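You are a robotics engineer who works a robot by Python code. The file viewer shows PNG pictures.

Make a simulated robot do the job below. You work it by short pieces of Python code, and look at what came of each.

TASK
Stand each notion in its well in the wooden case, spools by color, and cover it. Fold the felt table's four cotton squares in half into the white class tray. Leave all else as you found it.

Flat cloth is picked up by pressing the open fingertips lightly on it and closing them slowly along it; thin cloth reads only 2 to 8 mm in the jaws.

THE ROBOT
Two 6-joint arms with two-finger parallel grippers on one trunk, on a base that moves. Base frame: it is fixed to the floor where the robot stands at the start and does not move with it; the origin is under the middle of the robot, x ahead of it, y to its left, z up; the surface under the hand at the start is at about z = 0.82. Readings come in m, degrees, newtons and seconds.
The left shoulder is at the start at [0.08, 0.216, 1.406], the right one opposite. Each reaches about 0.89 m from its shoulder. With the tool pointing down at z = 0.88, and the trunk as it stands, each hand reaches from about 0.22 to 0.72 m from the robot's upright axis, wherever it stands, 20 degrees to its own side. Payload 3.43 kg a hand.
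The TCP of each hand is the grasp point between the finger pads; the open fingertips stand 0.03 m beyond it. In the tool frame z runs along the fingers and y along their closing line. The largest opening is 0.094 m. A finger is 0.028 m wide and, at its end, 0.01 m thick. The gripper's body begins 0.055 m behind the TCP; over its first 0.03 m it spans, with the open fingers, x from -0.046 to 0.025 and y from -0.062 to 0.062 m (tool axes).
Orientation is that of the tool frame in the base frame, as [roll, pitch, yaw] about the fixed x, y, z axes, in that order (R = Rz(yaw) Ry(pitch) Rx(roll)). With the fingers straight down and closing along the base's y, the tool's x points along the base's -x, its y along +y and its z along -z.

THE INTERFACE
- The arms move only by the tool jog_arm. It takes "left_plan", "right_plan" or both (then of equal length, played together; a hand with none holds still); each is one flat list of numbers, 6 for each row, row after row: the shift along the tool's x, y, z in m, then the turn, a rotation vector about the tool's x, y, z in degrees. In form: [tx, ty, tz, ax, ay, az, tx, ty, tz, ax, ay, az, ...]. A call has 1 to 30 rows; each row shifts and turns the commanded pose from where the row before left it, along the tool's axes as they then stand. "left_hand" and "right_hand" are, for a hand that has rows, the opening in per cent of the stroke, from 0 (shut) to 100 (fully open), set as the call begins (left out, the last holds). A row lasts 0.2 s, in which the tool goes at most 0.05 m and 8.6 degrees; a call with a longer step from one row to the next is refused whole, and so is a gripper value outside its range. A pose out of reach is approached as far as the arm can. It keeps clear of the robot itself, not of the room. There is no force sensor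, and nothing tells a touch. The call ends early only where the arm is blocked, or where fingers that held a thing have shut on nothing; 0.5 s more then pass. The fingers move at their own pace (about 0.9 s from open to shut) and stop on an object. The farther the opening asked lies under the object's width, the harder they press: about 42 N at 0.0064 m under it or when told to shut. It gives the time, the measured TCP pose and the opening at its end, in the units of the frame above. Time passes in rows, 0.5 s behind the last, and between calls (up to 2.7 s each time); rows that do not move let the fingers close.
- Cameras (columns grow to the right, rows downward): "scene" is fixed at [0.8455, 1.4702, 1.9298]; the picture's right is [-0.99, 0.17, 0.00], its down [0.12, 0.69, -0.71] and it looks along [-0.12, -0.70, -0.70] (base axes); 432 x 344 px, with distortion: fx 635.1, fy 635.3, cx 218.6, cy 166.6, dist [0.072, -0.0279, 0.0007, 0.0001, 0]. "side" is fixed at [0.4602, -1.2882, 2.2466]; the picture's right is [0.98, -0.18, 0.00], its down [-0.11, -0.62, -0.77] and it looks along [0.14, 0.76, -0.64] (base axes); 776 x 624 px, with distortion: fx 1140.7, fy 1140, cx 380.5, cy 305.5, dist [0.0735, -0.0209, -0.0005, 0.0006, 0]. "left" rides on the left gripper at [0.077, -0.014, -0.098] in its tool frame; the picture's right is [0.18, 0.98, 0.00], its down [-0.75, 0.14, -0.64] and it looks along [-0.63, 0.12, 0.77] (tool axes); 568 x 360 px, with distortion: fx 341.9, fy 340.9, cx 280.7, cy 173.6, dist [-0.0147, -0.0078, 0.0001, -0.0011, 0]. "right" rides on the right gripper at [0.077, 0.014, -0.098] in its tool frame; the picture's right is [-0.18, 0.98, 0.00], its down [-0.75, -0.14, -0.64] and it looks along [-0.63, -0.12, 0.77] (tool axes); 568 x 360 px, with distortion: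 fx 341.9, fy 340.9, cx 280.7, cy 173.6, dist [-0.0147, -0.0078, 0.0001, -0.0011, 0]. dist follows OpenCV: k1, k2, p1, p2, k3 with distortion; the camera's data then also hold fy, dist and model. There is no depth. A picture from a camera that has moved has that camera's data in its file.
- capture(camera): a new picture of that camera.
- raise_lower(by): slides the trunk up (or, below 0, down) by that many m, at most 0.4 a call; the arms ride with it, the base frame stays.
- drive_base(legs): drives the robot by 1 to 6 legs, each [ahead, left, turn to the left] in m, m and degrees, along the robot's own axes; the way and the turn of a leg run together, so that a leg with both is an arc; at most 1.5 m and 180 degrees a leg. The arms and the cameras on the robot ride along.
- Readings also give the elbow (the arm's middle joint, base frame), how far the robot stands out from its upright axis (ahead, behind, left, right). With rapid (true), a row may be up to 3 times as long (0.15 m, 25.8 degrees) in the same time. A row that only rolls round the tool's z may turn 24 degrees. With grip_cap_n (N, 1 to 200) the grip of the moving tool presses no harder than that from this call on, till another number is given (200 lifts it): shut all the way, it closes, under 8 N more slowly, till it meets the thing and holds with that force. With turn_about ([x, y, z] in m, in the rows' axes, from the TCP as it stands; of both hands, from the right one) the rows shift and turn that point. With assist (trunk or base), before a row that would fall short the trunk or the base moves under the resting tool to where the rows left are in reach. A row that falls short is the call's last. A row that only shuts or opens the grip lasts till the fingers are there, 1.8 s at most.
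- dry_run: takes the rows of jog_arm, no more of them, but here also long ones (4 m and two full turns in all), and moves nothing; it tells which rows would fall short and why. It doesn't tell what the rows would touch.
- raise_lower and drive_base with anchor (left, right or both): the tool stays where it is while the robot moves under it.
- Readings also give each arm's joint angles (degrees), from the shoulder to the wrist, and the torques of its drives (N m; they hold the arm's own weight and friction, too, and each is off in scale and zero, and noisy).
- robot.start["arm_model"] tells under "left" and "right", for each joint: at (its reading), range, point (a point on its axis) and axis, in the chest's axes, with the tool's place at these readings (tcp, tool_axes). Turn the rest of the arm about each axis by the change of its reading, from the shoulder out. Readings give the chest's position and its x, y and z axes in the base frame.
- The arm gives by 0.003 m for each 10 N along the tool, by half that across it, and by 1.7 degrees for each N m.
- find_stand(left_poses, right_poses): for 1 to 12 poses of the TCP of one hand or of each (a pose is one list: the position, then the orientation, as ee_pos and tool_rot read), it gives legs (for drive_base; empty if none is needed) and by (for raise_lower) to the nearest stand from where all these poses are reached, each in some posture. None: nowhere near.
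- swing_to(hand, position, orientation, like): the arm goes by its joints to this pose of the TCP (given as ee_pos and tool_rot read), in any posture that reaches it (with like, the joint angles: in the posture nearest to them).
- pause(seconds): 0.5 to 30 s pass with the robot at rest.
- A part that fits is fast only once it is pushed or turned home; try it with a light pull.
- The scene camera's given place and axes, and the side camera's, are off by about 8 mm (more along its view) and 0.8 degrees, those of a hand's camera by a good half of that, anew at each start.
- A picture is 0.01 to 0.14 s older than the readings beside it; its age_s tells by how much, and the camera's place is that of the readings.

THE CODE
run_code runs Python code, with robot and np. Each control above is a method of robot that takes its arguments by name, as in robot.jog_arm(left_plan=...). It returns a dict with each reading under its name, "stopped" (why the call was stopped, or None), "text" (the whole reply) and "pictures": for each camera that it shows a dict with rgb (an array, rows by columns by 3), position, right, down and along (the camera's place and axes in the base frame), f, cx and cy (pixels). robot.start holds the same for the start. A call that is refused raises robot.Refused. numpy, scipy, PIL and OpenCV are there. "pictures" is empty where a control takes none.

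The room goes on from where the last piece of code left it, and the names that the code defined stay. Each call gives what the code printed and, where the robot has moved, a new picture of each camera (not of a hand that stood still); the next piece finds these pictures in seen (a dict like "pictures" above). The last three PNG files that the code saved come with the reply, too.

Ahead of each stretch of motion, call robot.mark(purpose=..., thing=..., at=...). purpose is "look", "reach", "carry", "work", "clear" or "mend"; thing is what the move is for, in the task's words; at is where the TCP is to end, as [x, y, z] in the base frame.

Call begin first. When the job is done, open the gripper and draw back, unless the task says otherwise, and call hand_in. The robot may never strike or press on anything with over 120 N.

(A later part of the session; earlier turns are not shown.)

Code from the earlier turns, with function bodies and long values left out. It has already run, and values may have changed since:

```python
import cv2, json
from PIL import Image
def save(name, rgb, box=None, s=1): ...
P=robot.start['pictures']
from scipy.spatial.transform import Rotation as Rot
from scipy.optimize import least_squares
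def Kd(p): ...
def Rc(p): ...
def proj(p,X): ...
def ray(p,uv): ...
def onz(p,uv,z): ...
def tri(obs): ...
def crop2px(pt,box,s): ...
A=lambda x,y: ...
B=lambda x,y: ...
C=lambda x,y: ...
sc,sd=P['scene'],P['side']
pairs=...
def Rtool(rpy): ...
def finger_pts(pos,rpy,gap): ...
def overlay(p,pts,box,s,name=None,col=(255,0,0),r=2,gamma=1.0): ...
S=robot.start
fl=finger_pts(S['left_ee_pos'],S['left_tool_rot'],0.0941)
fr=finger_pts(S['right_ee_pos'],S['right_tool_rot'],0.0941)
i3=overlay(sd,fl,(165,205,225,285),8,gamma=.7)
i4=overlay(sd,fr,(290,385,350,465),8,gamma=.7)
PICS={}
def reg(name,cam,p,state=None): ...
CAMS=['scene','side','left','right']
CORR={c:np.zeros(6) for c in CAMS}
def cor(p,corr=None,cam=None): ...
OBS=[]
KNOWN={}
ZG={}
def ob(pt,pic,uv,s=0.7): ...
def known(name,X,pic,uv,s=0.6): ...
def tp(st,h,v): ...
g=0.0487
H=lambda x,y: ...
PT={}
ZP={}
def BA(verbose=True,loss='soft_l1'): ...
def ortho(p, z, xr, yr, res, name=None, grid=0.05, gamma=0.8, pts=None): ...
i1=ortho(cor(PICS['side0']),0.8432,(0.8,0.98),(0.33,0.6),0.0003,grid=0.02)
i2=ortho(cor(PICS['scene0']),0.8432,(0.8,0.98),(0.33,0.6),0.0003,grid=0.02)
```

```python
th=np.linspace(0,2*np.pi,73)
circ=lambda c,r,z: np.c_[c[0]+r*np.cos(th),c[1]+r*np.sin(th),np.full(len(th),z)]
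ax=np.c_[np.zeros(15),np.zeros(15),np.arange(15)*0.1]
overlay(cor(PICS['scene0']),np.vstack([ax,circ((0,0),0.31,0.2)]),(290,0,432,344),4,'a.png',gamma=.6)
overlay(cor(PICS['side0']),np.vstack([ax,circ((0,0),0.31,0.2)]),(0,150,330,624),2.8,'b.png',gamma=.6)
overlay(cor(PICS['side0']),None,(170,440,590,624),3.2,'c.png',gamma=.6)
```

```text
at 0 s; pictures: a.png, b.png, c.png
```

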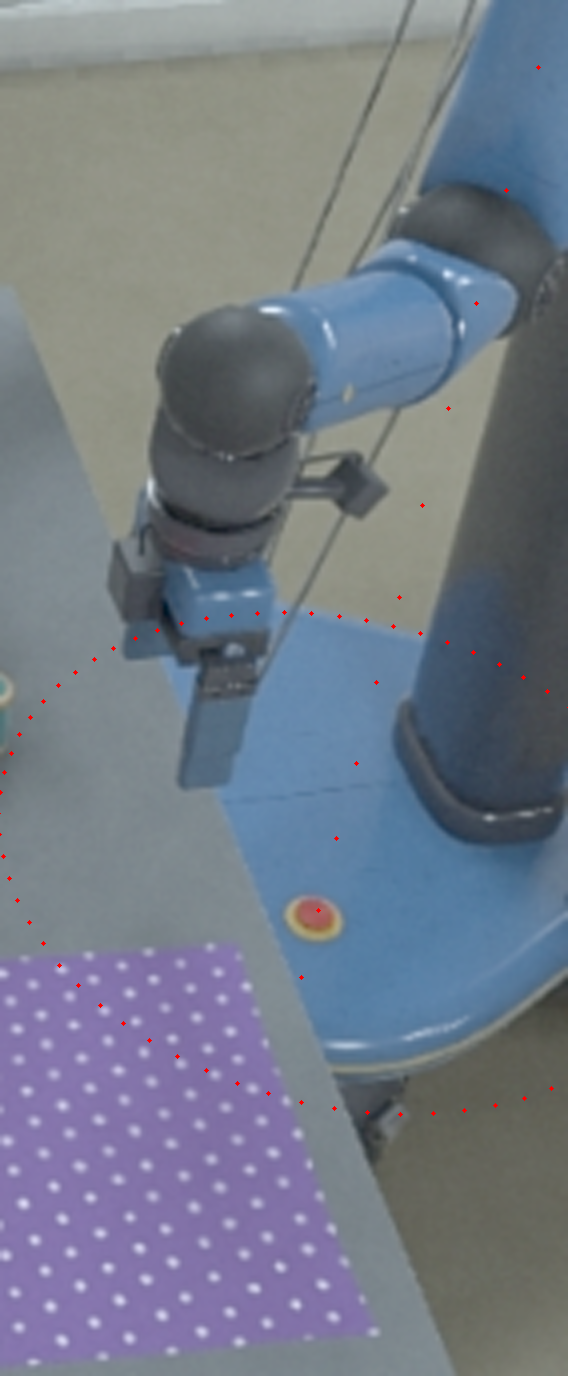

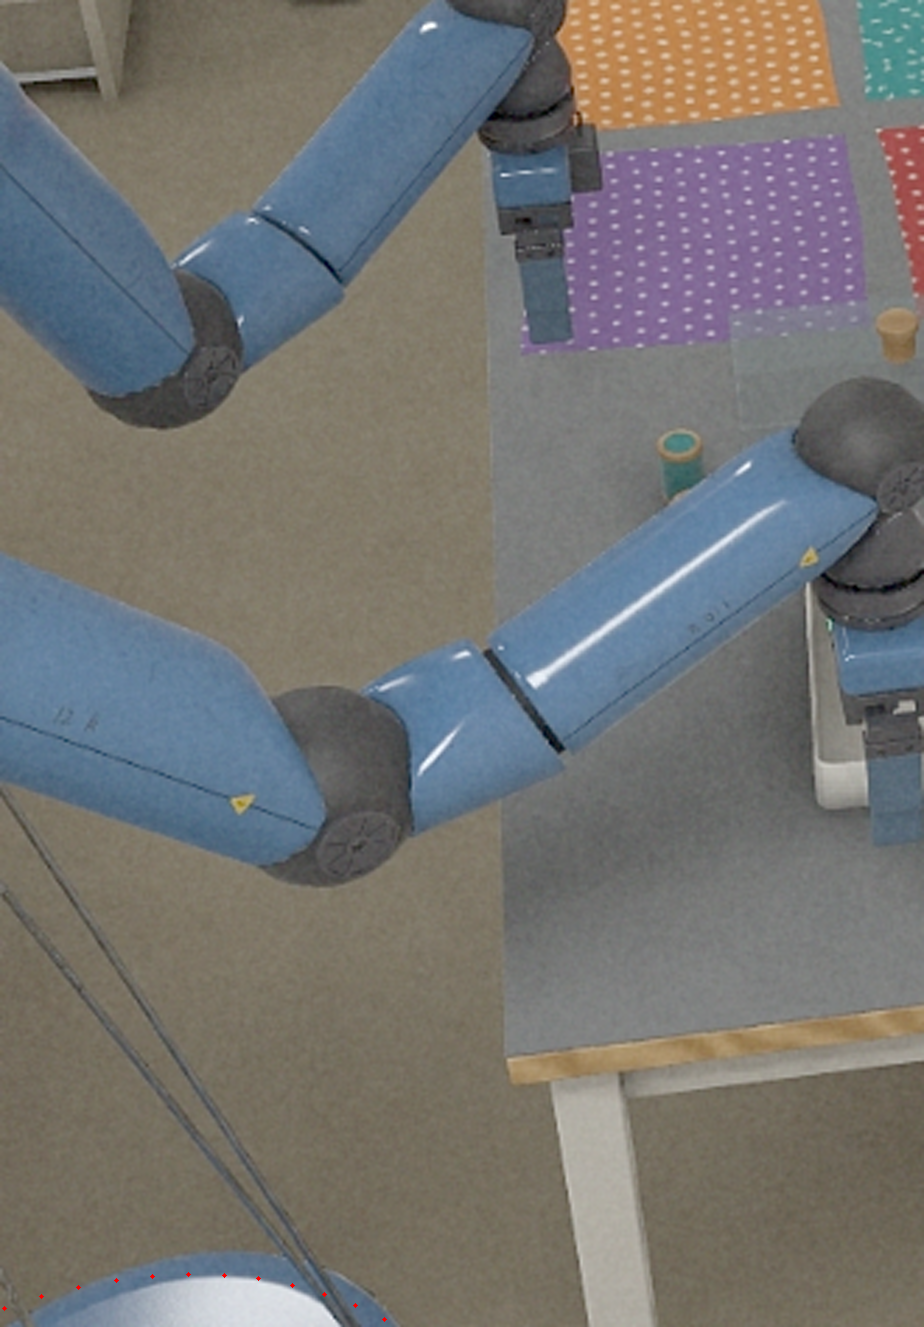

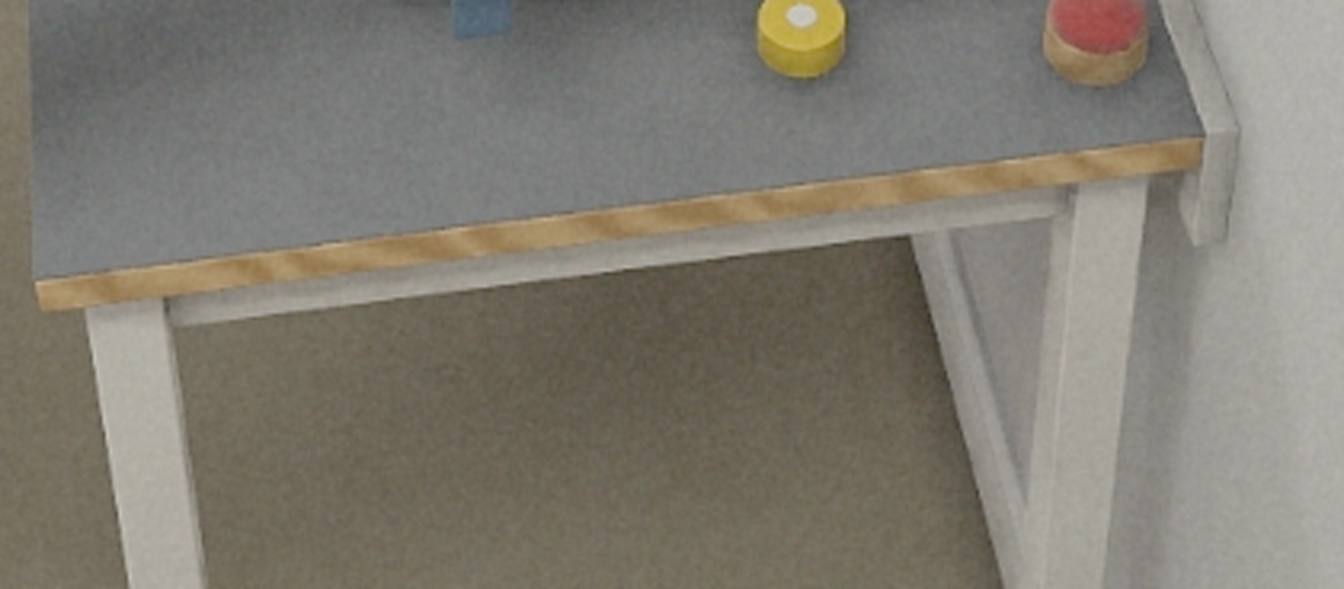

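```python
scc,sdc=cor(PICS['scene0']),cor(PICS['side0'])
D=lambda x,y: crop2px((x,y),(290,0),4); E=lambda x,y: crop2px((x,y),(0,150),2.8); F=lambda x,y: crop2px((x,y),(170,440),3.2)
def plane(p,a,b):
    n=np.cross(ray(p,a)[0],ray(p,b)[0]); n/=np.linalg.norm(n); return n, n@p['position']
L_sc={'s1':(D(412,0),D(297,287)),'s2':(D(472,0),D(352,268)),'s3':(D(398,408),D(262,675))}
L_sd={'d1':(E(0,785),E(350,1322)),'d2':(E(0,882),E(335,1322)),'d3':(E(0,1265),E(28,1322))}
for a in L_sc:
    for b in L_sd:
        n1,c1=plane(scc,*L_sc[a]); n2,c2=plane(sdc,*L_sd[b]); out=[]
        for z in (0.2,0.5,0.8,1.1,1.4):
            out.append(np.linalg.solve(np.array([n1[:2],n2[:2]]),np.array([c1-n1[2]*z,c2-n2[2]*z])).round(2).tolist())
        print(a,b,out)
print('cam box',proj(scc,[0.3338,0.5037,1.0572]),D(357,487), proj(sdc,[0.3338,0.5037,1.0572]))
for z in (0.2,0.25,0.3):
    print(z,'col front',onz(scc,[D(398,740),D(450,830),D(540,830)],z).round(3).tolist(),'estop',onz(scc,D(314,917),z),'base edge',onz(scc,[D(340,1065),D(450,1045),D(560,965),D(300,610)],z).round(3).tolist())
    print('   side base',onz(sdc,[E(60,1295),E(220,1252),E(330,1272),E(395,1322)],z).round(3).tolist())
print('table corner',onz(sdc,F(36,281),0.819),onz(sdc,F(1203,138),0.819))
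for z in (0.78,0.79,0.8): print('leg',onz(sdc,[F(86,308),F(163,300)],z))
print('rail',[ (z,onz(sdc,[F(1205,131),F(1238,128)],z).round(4).tolist()) for z in (0.83,0.84,0.85,0.86)])
print(tri([(sdc,F(1205,131)),(scc,A(58,92))]),tri([(sdc,F(1238,128)),(scc,A(28,92))]))
```

```text
s1 d1 [[0.28, 0.03], [0.22, 0.02], [0.16, 0.01], [0.1, -0.01], [0.03, -0.02]]
s1 d2 [[0.28, 0.04], [0.21, 0.01], [0.14, -0.01], [0.08, -0.04], [0.01, -0.06]]
s1 d3 [[0.15, -0.18], [0.11, -0.16], [0.07, -0.13], [0.04, -0.1], [-0.0, -0.08]]
s2 d1 [[0.27, 0.05], [0.2, 0.04], [0.14, 0.04], [0.08, 0.03], [0.01, 0.03]]
s2 d2 [[0.27, 0.05], [0.2, 0.03], [0.13, 0.02], [0.05, 0.0], [-0.02, -0.02]]
s2 d3 [[0.13, -0.16], [0.09, -0.13], [0.06, -0.09], [0.02, -0.06], [-0.02, -0.02]]
s3 d1 [[0.24, 0.11], [0.17, 0.11], [0.1, 0.11], [0.04, 0.12], [-0.03, 0.12]]
s3 d2 [[0.24, 0.11], [0.16, 0.1], [0.09, 0.09], [0.01, 0.08], [-0.07, 0.07]]
s3 d3 [[0.1, -0.08], [0.06, -0.04], [0.02, -0.0], [-0.02, 0.03], [-0.07, 0.07]]
cam box [[374.0357 127.3236]] (378.875, 121.375) [[146.0105 207.2504]]
0.2 col front [[-0.102, -0.113, 0.2], [-0.107, 0.006, 0.2], [-0.189, 0.019, 0.2]] estop [0.0519 0.0881 0.2   ] base edge [[0.086, 0.249, 0.2], [-0.014, 0.243, 0.2], [-0.142, 0.174, 0.2], [-0.071, -0.306, 0.2]]
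   side base [[-0.04, 0.304, 0.2], [0.077, 0.321, 0.2], [0.159, 0.287, 0.2], [0.207, 0.233, 0.2]]
0.25 col front [[-0.075, -0.067, 0.25], [-0.08, 0.049, 0.25], [-0.159, 0.061, 0.25]] estop [0.0746 0.1282 0.25  ] base edge [[0.107, 0.285, 0.25], [0.011, 0.279, 0.25], [-0.113, 0.212, 0.25], [-0.044, -0.254, 0.25]]
   side base [[-0.028, 0.265, 0.25], [0.086, 0.282, 0.25], [0.167, 0.249, 0.25], [0.214, 0.196, 0.25]]
0.3 col front [[-0.048, -0.022, 0.3], [-0.053, 0.091, 0.3], [-0.129, 0.103, 0.3]] estop [0.0974 0.1683 0.3   ] base edge [[0.129, 0.32, 0.3], [0.035, 0.315, 0.3], [-0.085, 0.249, 0.3], [-0.018, -0.203, 0.3]]
   side base [[-0.016, 0.226, 0.3], [0.095, 0.243, 0.3], [0.174, 0.211, 0.3], [0.22, 0.159, 0.3]]
table corner [ 0.3487 -0.058   0.819 ] [ 0.946 -0.069  0.819]
leg [[ 0.3699 -0.0467  0.78  ]
 [ 0.4085 -0.0486  0.78  ]]
leg [[ 0.3705 -0.0552  0.79  ]
 [ 0.4089 -0.057   0.79  ]]
leg [[ 0.3711 -0.0636  0.8   ]
 [ 0.4093 -0.0654  0.8   ]]
rail [(0.83, [[0.9446, -0.074, 0.83], [0.9618, -0.0749, 0.83]]), (0.84, [[0.9412, -0.0825, 0.84], [0.9583, -0.0834, 0.84]]), (0.85, [[0.9378, -0.091, 0.85], [0.9548, -0.0919, 0.85]]), (0.86, [[0.9344, -0.0995, 0.86], [0.9513, -0.1004, 0.86]])]
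(array([ 0.9497, -0.0628,  0.817 ]), [0.0006, 0.0006]) (array([ 0.9667, -0.0644,  0.8178]), [0.0006, 0.0006])
at 0 s; pictures: none, as the robot has not moved
```

```python
AM=S['arm_model']; JI=[0,1,3,4,5,6]
def fk(h,q7):
    m=AM[h]; R=np.eye(3); t=np.zeros(3); pts=[]; axs=[]
    for i in range(7):
        p=np.array(m['point'][i]); a=np.array(m['axis'][i])
        pts.append(R@p+t); axs.append(R@a)
        if np.linalg.norm(a)<0.5: continue
        Ri=Rot.from_rotvec(a/np.linalg.norm(a)*np.radians(q7[i]-m['at'][i])).as_matrix()
        t=R@(p-Ri@p)+t; R=R@Ri
    return R@np.array(m['tcp'])+t, R@np.array(m['tool_axes']).T, np.array(pts), np.array(axs)
def Rz(a): return Rot.from_euler('z',a,degrees=True).as_matrix()
def Ry(a): return Rot.from_euler('y',a,degrees=True).as_matrix()
def Rx(a): return Rot.from_euler('x',a,degrees=True).as_matrix()
R0=np.diag([-1.,1,-1])
def TR(yaw=0,tilt=0,roll=0,spin=0): return Rz(yaw)@Ry(-tilt)@Rx(roll)@Rz(spin)@R0   # tilt>0: fingers point ahead
def ik(h,pos,R,stand,q0=None):
    # stand=(x,y,heading,chest z)
    Rb=Rz(stand[2]); p=Rb.T@(np.array(pos)-np.array([stand[0],stand[1],stand[3]])); Rt=Rb.T@R
    m=AM[h]; rg=np.array(m['range'])[JI]
    if q0 is None:
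        w=p-0.205*Rt[:,2]-np.array(m['point'][1]); az=np.degrees(np.arctan2(w[1],w[0]))
        q=np.array([az if h=='left' else -az,35,0,70,0,-100,0.])
        yw=np.degrees(np.arctan2(-Rt[1,0],-Rt[0,0])); q[6]=((yw-az) if h=='left' else (az-yw)); q[6]=(q[6]+180)%360-180
    else: q=np.array(q0,float)
    for it in range(80):
        t,Rr,pts,axs=fk(h,q)
        e=np.r_[p-t,0.3*Rot.from_matrix(Rt@Rr.T).as_rotvec()]
        if np.linalg.norm(e)<1e-4: break
        J=np.array([np.r_[np.cross(axs[i],t-pts[i]),0.3*axs[i]] for i in JI]).T
        dq=np.degrees(J.T@np.linalg.solve(J@J.T+1e-4*np.eye(6),e)); dq*=min(1,15/np.abs(dq).max())
        q[JI]=np.clip(q[JI]+dq,rg[:,0],rg[:,1])
    W=lambda v: Rb@v+np.array([stand[0],stand[1],stand[3]])
    return q,np.linalg.norm(e),W(pts[3]),W(pts[5]),W(pts[1])
def show(h,name,pos,R,stand):
    q,e,el,wr,sh=ik(h,pos,R,stand); print(f'{h:5s} {name:10s} err {e:.4f} q',q[JI].round(0),'elbow',el.round(2),'wrist',wr.round(3)); return q,e
show('left','start',S['left_ee_pos'],R0,(0,0,0,1.406)); show('right','start',S['right_ee_pos'],R0,(0,0,0,1.406))
for st in [(0.18,0.48,0,1.30),(0.28,0.48,0,1.406)]:
    print(st)
    for n,xy,z,yaw,t in [('pin',(0.907,0.002),0.85,-20,25),('tape',(0.754,0.03),0.85,-20,15),('orange',(0.939,0.099),0.87,-10,25),('w_or',(0.921,0.53),0.87,15,25),('w_big',(0.864,0.53),0.87,15,25),('w_mid',(0.857,0.47),0.87,15,15),('tube',(0.732,0.378),0.87,10,10),('w_tube',(0.871,0.37),0.87,10,10),('tin',(0.585,0.34),0.85,10,10),('brown',(0.491,0.352),0.87,10,25),('teal',(0.488,0.417),0.87,20,25),('cover',(0.646,0.478),0.92,0,0),('cover2',(0.887,0.456),0.97,0,0)]:
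        R=TR(yaw,t); show('right',n,np.array([*xy,z])-0.02*R[:,2],R,st)
```

```text
left  start      err 0.0000 q [  42.   17.   96.   -0. -114.  -42.] elbow [0.18 0.31 1.07] wrist [0.41  0.518 1.164]
right start      err 0.0000 q [ -23.   33.   77.    0. -110.   23.] elbow [ 0.29 -0.13  1.12] wrist [ 0.577 -0.008  1.194]
(0.18, 0.48, 0, 1.3)
right pin        err 0.0000 q [ 22.  45.  48.   1. -68.  -3.] elbow [0.52 0.16 1.07] wrist [0.818 0.034 1.054]
right tape       err 0.0000 q [ 26.  24.  88.   2. -97.  -6.] elbow [0.42 0.19 0.98] wrist [0.699 0.05  1.067]
right orange     err 0.0001 q [ 14.  45.  51.   2. -72.  -4.] elbow [0.54 0.19 1.07] wrist [0.845 0.115 1.074]
right w_or       err 0.0000 q [-23.  49.  44.  -4. -69.   9.] elbow [0.54 0.38 1.09] wrist [0.829 0.505 1.074]
right w_big      err 0.0000 q [-25.  37.  66.  -4. -79.  10.] elbow [0.49 0.37 1.03] wrist [0.772 0.505 1.074]
right w_mid      err 0.0000 q [-19.  39.  66.  -1. -90.   4.] elbow [0.5  0.35 1.04] wrist [0.801 0.455 1.087]
right tube       err 0.0000 q [ -14.   19.  100.   -1. -109.    4.] elbow [0.41 0.3  0.97] wrist [0.694 0.371 1.092]
right w_tube     err 0.0000 q [-10.  41.  64.   0. -94.  -0.] elbow [0.52 0.31 1.05] wrist [0.833 0.363 1.092]
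right tin        err 0.0001 q [ -14.   -5.  127.   -1. -112.    3.] elbow [0.26 0.27 0.94] wrist [0.546 0.333 1.072]
right brown      err 0.0000 q [-27. -29. 146.  -7. -92.  16.] elbow [0.13 0.2  0.97] wrist [0.397 0.335 1.074]
right teal       err 0.0000 q [-41. -24. 143.  -9. -95.  18.] elbow [0.17 0.19 0.95] wrist [0.399 0.384 1.074]
right cover      err 0.0908 q [ -29.   22.  107.    0. -115.   29.] elbow [0.41 0.35 0.98] wrist [0.645 0.477 1.151]
right cover2     err 0.0000 q [ -17.   62.   40.    0. -102.   17.] elbow [0.58 0.36 1.16] wrist [0.887 0.456 1.195]
(0.28, 0.48, 0, 1.406)
right pin        err 0.0000 q [ 27.  27.  62.   3. -64.  -7.] elbow [0.53 0.18 1.1 ] wrist [0.818 0.034 1.054]
right tape       err 0.0000 q [ 32.   7.  92.   3. -85. -12.] elbow [0.43 0.22 1.05] wrist [0.699 0.05  1.067]
right orange     err 0.0000 q [ 17.  25.  68.   3. -68.  -8.] elbow [0.54 0.21 1.09] wrist [0.845 0.115 1.074]
right w_or       err 0.0000 q [-27.  29.  61.  -6. -66.  13.] elbow [0.55 0.36 1.11] wrist [0.829 0.505 1.074]
right w_big      err 0.0000 q [-30.  20.  76.  -7. -72.  16.] elbow [0.5  0.34 1.08] wrist [0.772 0.505 1.074]
right w_mid      err 0.0000 q [-23.  20.  78.  -2. -83.   8.] elbow [0.51 0.33 1.08] wrist [0.801 0.455 1.087]
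right tube       err 0.0001 q [-18.  -0. 106.  -1. -95.   8.] elbow [0.39 0.27 1.04] wrist [0.693 0.371 1.092]
right w_tube     err 0.0000 q [-12.  21.  78.  -0. -89.   2.] elbow [0.52 0.3  1.08] wrist [0.833 0.363 1.092]
right tin        err 0.0000 q [-20. -25. 123.  -2. -88.  10.] elbow [0.25 0.22 1.06] wrist [0.547 0.333 1.072]
right brown      err 0.0000 q [-62. -46. 133. -21. -72.  56.] elbow [0.25 0.06 1.13] wrist [0.397 0.335 1.074]
right teal       err 0.0000 q [-72. -38. 130. -20. -77.  54.] elbow [0.3  0.08 1.1 ] wrist [0.399 0.384 1.074]
right cover      err 0.0000 q [ -37.    3.  112.    0. -115.   37.] elbow [0.4  0.3  1.05] wrist [0.646 0.478 1.145]
right cover2     err 0.0000 q [ -20.   37.   70.    0. -107.   20.] elbow [0.59 0.35 1.14] wrist [0.887 0.456 1.195]
at 0 s; pictures: none, as the robot has not moved
```

```python
def enh(p,box,s,g=0.6):
    im=overlay(p,None,box,s,gamma=g).astype(np.float32); b=cv2.GaussianBlur(im,(0,0),s*2)
    return np.clip(im+1.2*(im-b),0,255).astype(np.uint8)
Image.fromarray(enh(sc,(320,0,432,200),6)).save('a.png')
Image.fromarray(enh(sd,(0,380,200,624),5)).save('b.png')
Image.fromarray(enh(sd,(100,120,260,290),6)).save('c.png')
```

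```text
at 0 s; pictures: a.png, b.png, c.png
```

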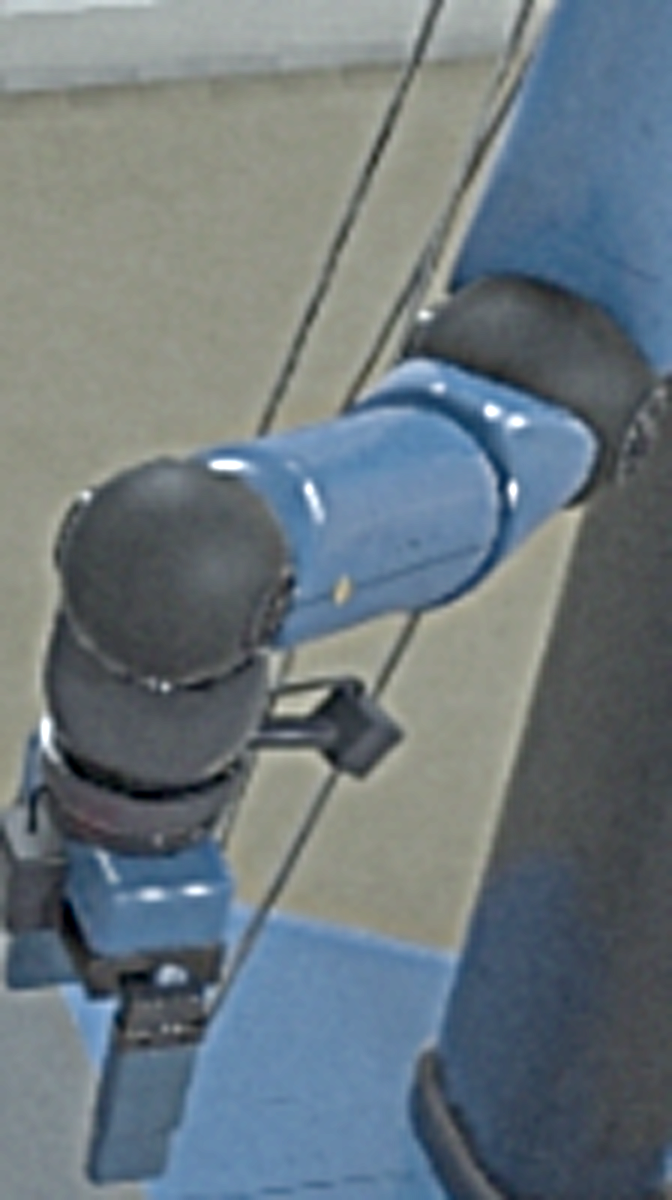

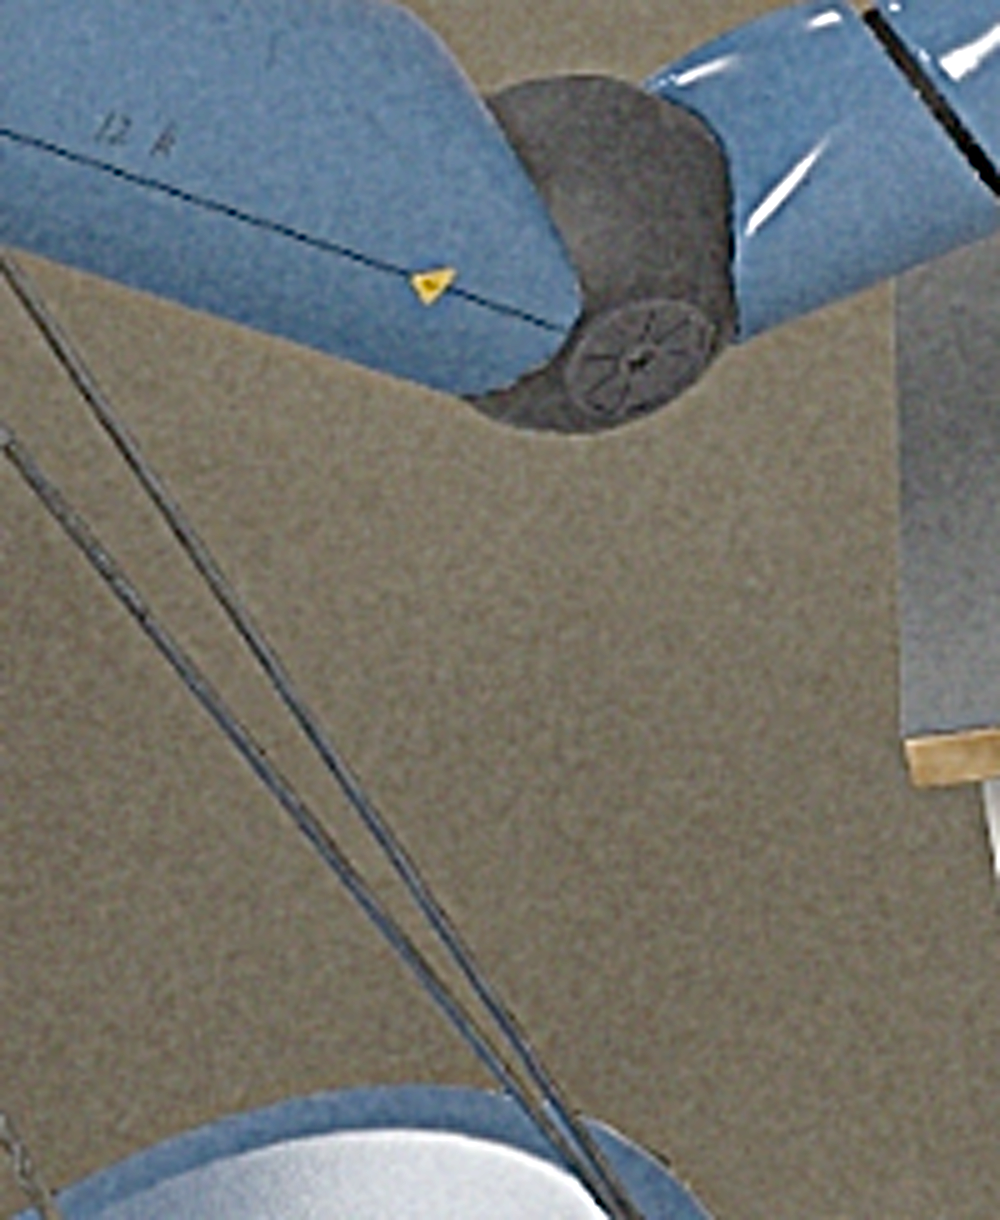

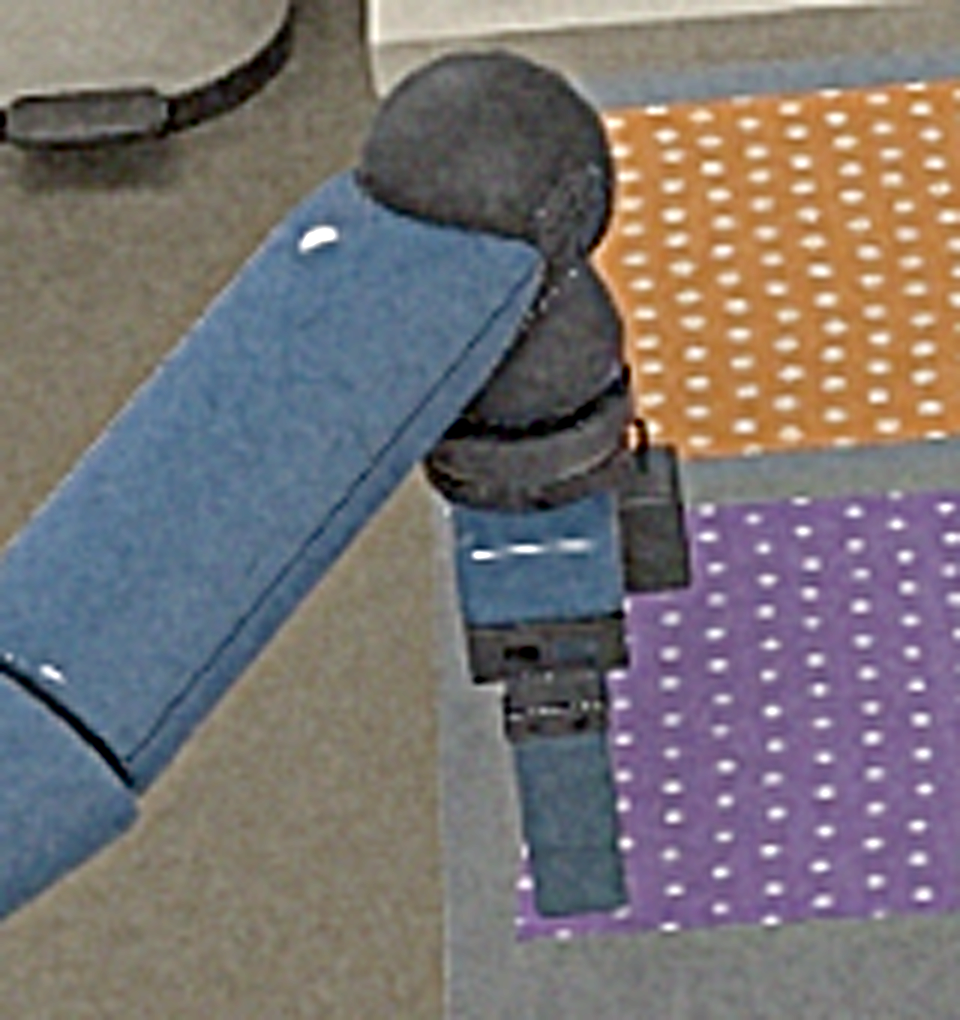

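```python
from scipy.spatial.transform import Slerp
ST=dict(S); LOG=[]; NP=[0]
def upd(r,quiet=False):
    global ST
    ST=r; LOG.append({k:v for k,v in r.items() if k!='pictures'})
    if not quiet:
        print('t',r['time_s'],'stopped',r['stopped'],'base',r['robot x, y, heading'],'chest',r['chest position'])
        for h in('left','right'): print(' ',h,r[h+'_ee_pos'],r[h+'_tool_rot'],'gap',r[h+'_finger_gap'],'q',r[h+'_joint angles'])
    return r
def stand():
    c=ST['chest position']; ax=np.array(ST['chest axes']); return (c[0],c[1],np.degrees(np.arctan2(ax[0][1],ax[0][0])),c[2])
def pose(h): return np.array(ST[h+'_ee_pos']),Rtool(ST[h+'_tool_rot'])
def snap(tag,cams=('left','right','scene','side')):
    for c in cams:
        r=robot.capture(camera=c); reg(c+tag,c,r['pictures'][c],r if (c+'_ee_pos') in r else ST)
def cp(n): return cor(PICS[n])
robot.mark(purpose='reach',thing='notions',at=[0.757,0.472,0.989])
r=upd(robot.drive_base(legs=[[0.04,0.25,0],[0.143,0.232,0]]))
print(r['text'])
snap('1')
```

```text
t 4.1 stopped None base [0.1858, 0.4886, -0.6] chest [0.1883, 0.4893, 1.4061]
  left [0.6014, 1.0044, 0.9577] [-179.9, -0.1, 179.7] gap 0.0941 q [42.5, 17.2, 0.0, 96.4, 0.0, -113.6, -42.4]
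  right [0.7643, 0.4772, 0.9889] [-179.9, -0.1, 179.6] gap 0.0941 q [-22.7, 32.7, 0.0, 77.2, 0.0, -109.9, 22.7]
time_s: 4.1
left_ee_pos: [0.6014, 1.0044, 0.9577]
left_tool_rot: [-179.9, -0.1, 179.7]
left_finger_gap: 0.0941
left_joint angles: [42.5, 17.2, 0.0, 96.4, 0.0, -113.6, -42.4]
left_joint torques: [-0.24, 16.93, -0.71, 5.53, 0.23, -0.23, -0.18]
left_elbow: [0.374, 0.798, 1.071]
right_ee_pos: [0.7643, 0.4772, 0.9889]
right_tool_rot: [-179.9, -0.1, 179.6]
right_finger_gap: 0.0941
right_joint angles: [-22.7, 32.7, 0.0, 77.2, 0.0, -109.9, 22.7]
right_joint torques: [-0.14, 18.45, -0.1, 5.81, -0.07, 0.04, 0.07]
right_elbow: [0.476, 0.358, 1.121]
trunk travel left (down, up): [-0.738, 0.102]
robot x, y, heading: [0.1858, 0.4886, -0.6]
stands out: [0.63, 0.39, 0.58, 0.35]
chest position: [0.1883, 0.4893, 1.4061]
chest axes: [[1.0, -0.0059, -0.001], [0.0059, 1.0, -0.0014], [0.001, 0.0014, 1.0]]
at 4 s; pictures: scene, right, left, side
```

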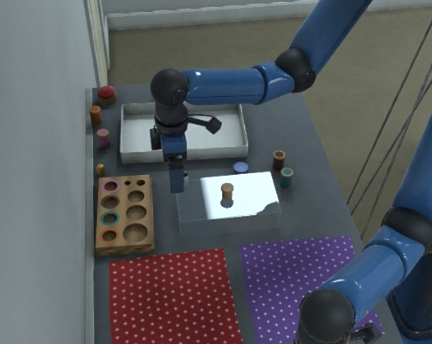

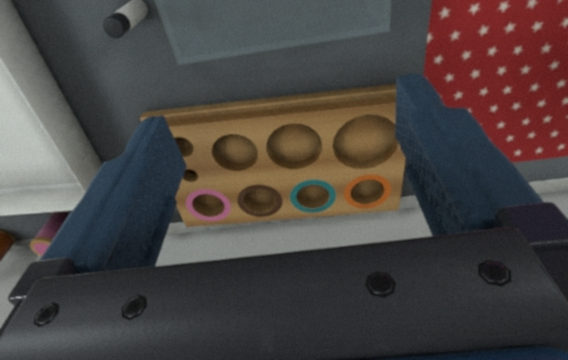

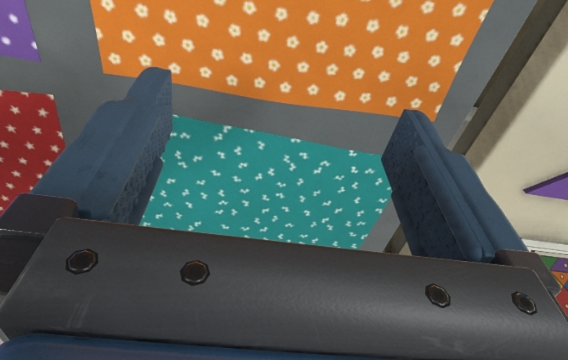

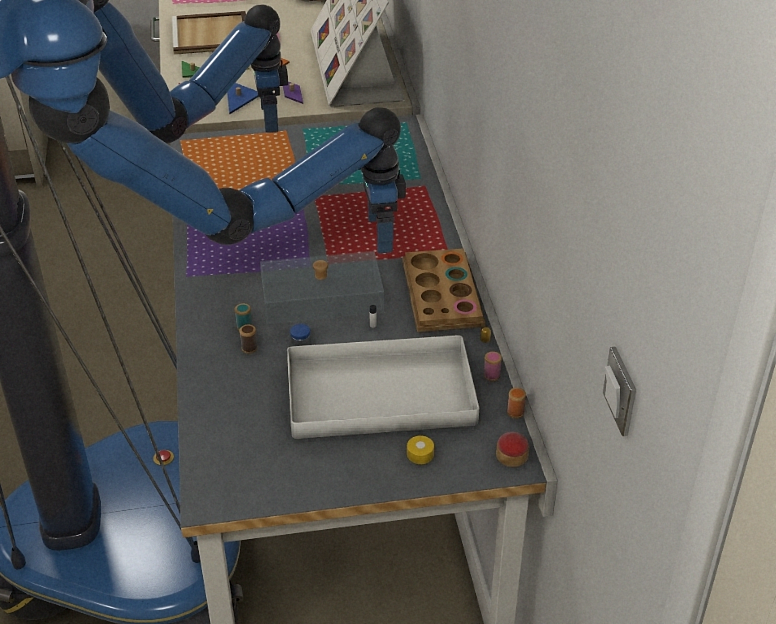

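```python
wn=[k for k in PT if k.startswith('w_')]
overlay(cp('right1'),[PT[k] for k in wn]+[PT['tube_top'],PT['cov1'],PT['cov2'],PT['pink_top']],(20,0,440,270),3.5,'a.png',gamma=.75)
overlay(cp('side1'),None,(220,290,400,370),8,'b.png',gamma=.7)
overlay(cp('side1'),None,(0,0,280,624),2.2,'c.png',gamma=.7)
```

```text
at 4 s; pictures: a.png, b.png, c.png
```

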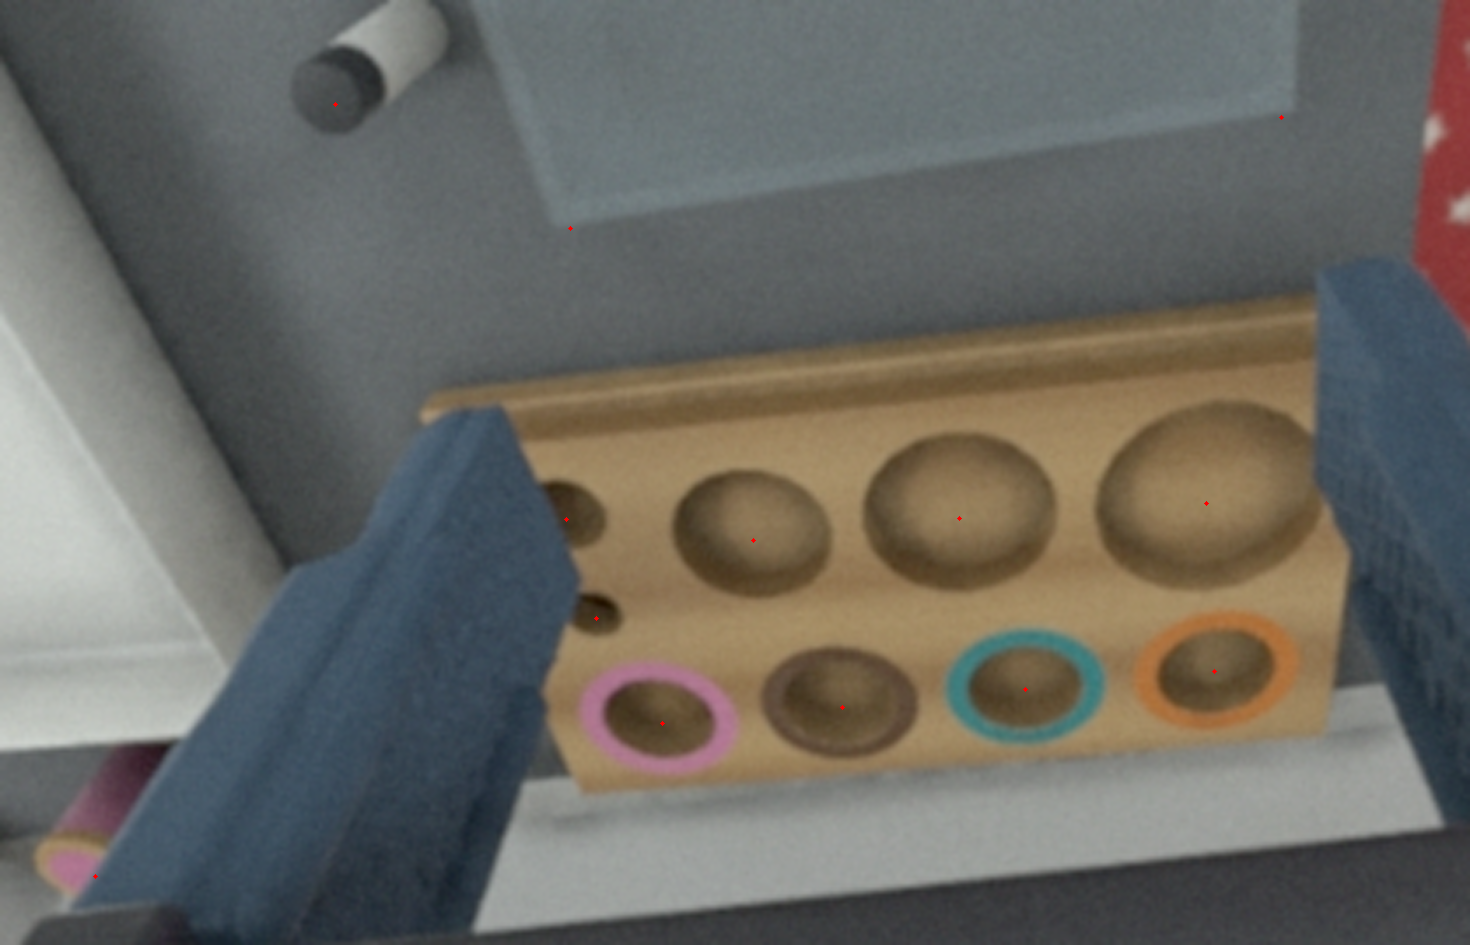

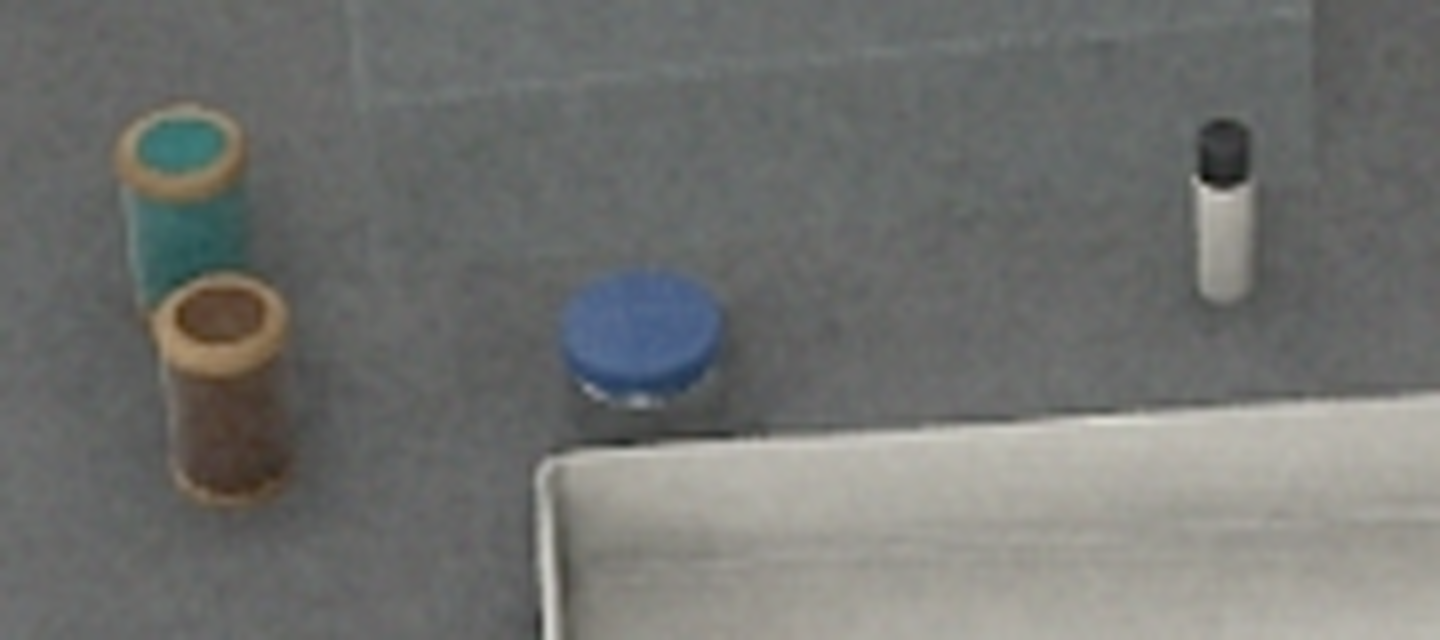

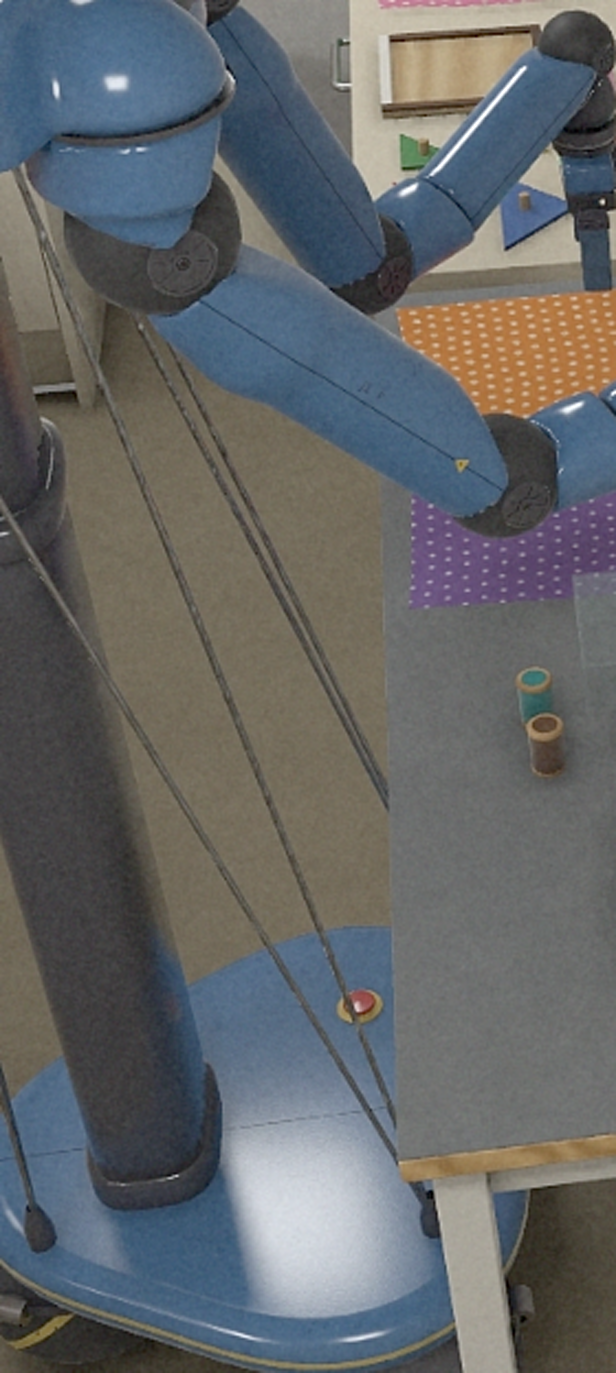

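```python
from scipy.ndimage import map_coordinates, gaussian_filter, gaussian_filter1d
def fitc(p,X,r0,w=0.003,arcs=None,n=72,fixr=False,iters=3,chan=None,sign=0):
    X=np.array(X,float); img=p['rgb'].astype(float)
    img=gaussian_filter(img,(0.6,0.6,0))
    if chan is not None: img=(img@np.array(chan,float))[...,None]
    a=np.arange(n)*360./n
    if arcs is not None: a=np.concatenate([np.arange(s,e,360./n) for s,e in arcs])
    a=np.radians(a); U=np.c_[np.cos(a),np.sin(a),np.zeros(len(a))]; r=r0
    for it in range(iters):
        ww=w if it==0 else w*0.7
        rs=r+np.linspace(-ww,ww,41)
        pts=X[None,None]+U[:,None]*rs[None,:,None]
        uv=proj(p,pts.reshape(-1,3))
        prof=np.stack([map_coordinates(img[...,c],[uv[:,1],uv[:,0]],order=3,mode='nearest') for c in range(img.shape[2])],-1).reshape(len(a),41,-1)
        gr=np.gradient(prof,axis=1)
        gmag=np.linalg.norm(gr,axis=2) if sign==0 else np.maximum(0,sign*gr[...,0])
        gmag=gaussian_filter1d(gmag,1.5,axis=1)
        k=gmag.argmax(1); ok=(k>0)&(k<40); wt=gmag.max(1); wt=np.sqrt(np.minimum(wt/np.median(wt),1.5))*ok
        E_=X[None,:2]+U[:,:2]*rs[k][:,None]
        f=lambda v: (np.linalg.norm(E_-v[:2],axis=1)-(r0 if fixr else v[2]))*wt
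        s=least_squares(f,np.r_[X[:2],r],loss='cauchy',f_scale=0.0004,x_scale=0.001)
        X[:2]=s.x[:2]; r=r0 if fixr else s.x[2]
    rms=np.median(np.abs(f(s.x))[ok]) if ok.any() else 9
    return X,r,rms,proj(p,X)[0]
def setob(pt,pic,uv,s):
    global OBS
    OBS=[o for o in OBS if not(o[0]==pt and o[1]==pic)]; ob(pt,pic,uv,s)
RAD={'w_big':0.0277,'w_mid':0.0236,'w_small':0.020,'w_thim':0.0103,'w_tube':0.0073,'w_pink':0.0155,'w_teal':0.0155,'w_orange':0.0155,'w_brown':0.0215}
def fitob(name,pic,r0=None,s=0.3,store=True,X=None,**kw):
    X0=PT[name] if X is None else X
    X,r,rms,uv=fitc(cp(pic),X0,r0 or RAD[name],**kw)
    print(f'{name:10s} {pic:9s}',X,'r %.4f rms %.2fmm'%(r,rms*1000),'d',((X-X0)[:2]*1000).round(1))
    if store: setob(name,pic,uv,s)
    return X,r
for k in wn:
    for pic in ('scene1','side1','right1'):
        arcs=None
        if pic=='right1' and k=='w_thim': arcs=[(0,170)]
        if pic=='right1' and k=='w_big': arcs=[(130,400)]
        if pic=='right1' and k=='w_tube': arcs=[(-40,220)]
        fitob(k,pic,arcs=arcs,w=0.0035,s=0.25 if pic!='right1' else 0.4)
OBS=[o for o in OBS if not(o[0].startswith('w_') and o[1].endswith('0'))]
G=lambda x,y: crop2px((x,y),(20,0),3.5); Bb=lambda x,y: crop2px((x,y),(220,290),8)
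ob('tube_top','right1',G(328,97),0.8); ob('cov1','right1',G(557,228),1.2); ob('cov2','right1',G(1293,110),1.2)
ob('brown_top','side1',Bb(220,313),0.3)
ob('jar_top','side1',Bb(643,322),0.4); ob('jar_top','scene1',A(804,484),0.4)
sol=BA()
for n in PT: print(n,PT[n])
```

```text
w_big      scene1    [0.8644 0.5306 0.8432] r 0.0279 rms 0.16mm d [0.2 0.5]
w_big      side1     [0.8641 0.5303 0.8432] r 0.0280 rms 0.25mm d [-0.1  0.1]
w_big      right1    [0.8639 0.5311 0.8432] r 0.0281 rms 0.11mm d [-0.2  0.9]
w_brown    scene1    [0.9151 0.4261 0.8432] r 0.0219 rms 0.17mm d [-0.4 -0.5]
w_brown    side1     [0.9151 0.4265 0.8432] r 0.0222 rms 0.18mm d [-0.4 -0.1]
w_brown    right1    [0.9144 0.4261 0.8432] r 0.0220 rms 0.12mm d [-1.1 -0.5]
w_mid      scene1    [0.8577 0.47   0.8432] r 0.0238 rms 0.15mm d [0.2 0.3]
w_mid      side1     [0.8575 0.4694 0.8432] r 0.0241 rms 0.15mm d [-0.  -0.3]
w_mid      right1    [0.8567 0.47   0.8432] r 0.0240 rms 0.10mm d [-0.8  0.3]
w_orange   scene1    [0.9215 0.5299 0.8432] r 0.0157 rms 0.12mm d [ 0.2 -0.3]
w_orange   side1     [0.9213 0.5301 0.8432] r 0.0158 rms 0.13mm d [ 0.  -0.1]
w_orange   right1    [0.9214 0.5305 0.8432] r 0.0159 rms 0.13mm d [0.1 0.3]
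w_pink     scene1    [0.9117 0.3745 0.8432] r 0.0155 rms 0.13mm d [-0.5 -0.1]
w_pink     side1     [0.9117 0.3744 0.8432] r 0.0158 rms 0.13mm d [-0.5 -0.2]
w_pink     right1    [0.9106 0.3741 0.8432] r 0.0157 rms 0.13mm d [-1.6 -0.5]
w_small    scene1    [0.8546 0.4183 0.8432] r 0.0198 rms 0.18mm d [0.3 0.4]
w_small    side1     [0.8541 0.4176 0.8432] r 0.0201 rms 0.17mm d [-0.2 -0.3]
w_small    right1    [0.8532 0.418  0.8432] r 0.0200 rms 0.11mm d [-1.1  0.1]
w_teal     scene1    [0.9179 0.4782 0.8432] r 0.0155 rms 0.16mm d [-0.4 -0.1]
w_teal     side1     [0.918  0.478  0.8432] r 0.0155 rms 0.19mm d [-0.3 -0.3]
w_teal     right1    [0.9177 0.4781 0.8432] r 0.0157 rms 0.12mm d [-0.6 -0.2]
w_thim     scene1    [0.8397 0.3743 0.8432] r 0.0099 rms 0.12mm d [0.1 0.4]
w_thim     side1     [0.8394 0.3733 0.8432] r 0.0105 rms 0.10mm d [-0.2 -0.6]
w_thim     right1    [0.8382 0.3739 0.8432] r 0.0103 rms 0.05mm d [-1.4  0. ]
w_tube     scene1    [0.8717 0.3701 0.8432] r 0.0070 rms 0.11mm d [0.3 0.2]
w_tube     side1     [0.8713 0.3696 0.8432] r 0.0075 rms 0.13mm d [-0.1 -0.3]
w_tube     right1    [0.8701 0.3698 0.8432] r 0.0073 rms 0.11mm d [-1.2 -0.1]
scene [ 8.1  3.3 -7.6] [-0.98 -0.15  0.36]
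side [ 1.6 -3.6  7.6] [-0.1   0.38  0.04]
left [-2.   0.8 -0.1] [ 0.31  0.09 -0.  ]
right [ 0.6 -1.2  1.9] [-0.24  0.22  0.31]
{'case': 0.8437, 'cover': 0.8736, 'spool': 0.8671, 'table': 0.8196}
  res l1 left0 [ 0.2 -1.6]
  res l4 left0 [ 0.2 -3.4]
  res r1 right0 [1.6 0.6]
  res r2 right0 [-1.2 -1. ]
  res r3 right0 [-0.4  1.6]
brown_top [0.4906 0.353  0.8671]
cov1 [0.7586 0.412  0.8737]
cov2 [0.7627 0.5421 0.8735]
cov3 [0.5334 0.548  0.8736]
knob_top [0.6454 0.4777 0.9032]
orange_top [0.938  0.0985 0.8671]
pin_top [0.906  0.0015 0.8532]
pink_top [0.9206 0.1988 0.8671]
purp_c [0.6354 0.5842 0.8195]
purp_near [0.3812 0.5959 0.8195]
red_c [0.9253 0.5849 0.8196]
tape_top [0.7537 0.0301 0.843 ]
teal_top [0.4874 0.4164 0.8671]
thimble_top [0.9336 0.2994 0.8445]
tray_c1 [0.8653 0.081  0.8589]
tray_c2 [0.5451 0.1056 0.8592]
tray_c3 [0.8805 0.2742 0.8585]
tube_top [0.7312 0.3775 0.8668]
w_big [0.8636 0.5305 0.8437]
w_brown [0.9144 0.4261 0.8438]
w_mid [0.8569 0.4697 0.8437]
w_orange [0.9207 0.53   0.8438]
w_pink [0.911  0.3743 0.8437]
w_small [0.8536 0.4179 0.8437]
w_teal [0.9173 0.478  0.8438]
w_thim [0.8389 0.3738 0.8437]
w_tube [0.8708 0.3698 0.8437]
jar_top [0.5891 0.359  0.8451]
at 4 s; pictures: none, as the robot has not moved
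```

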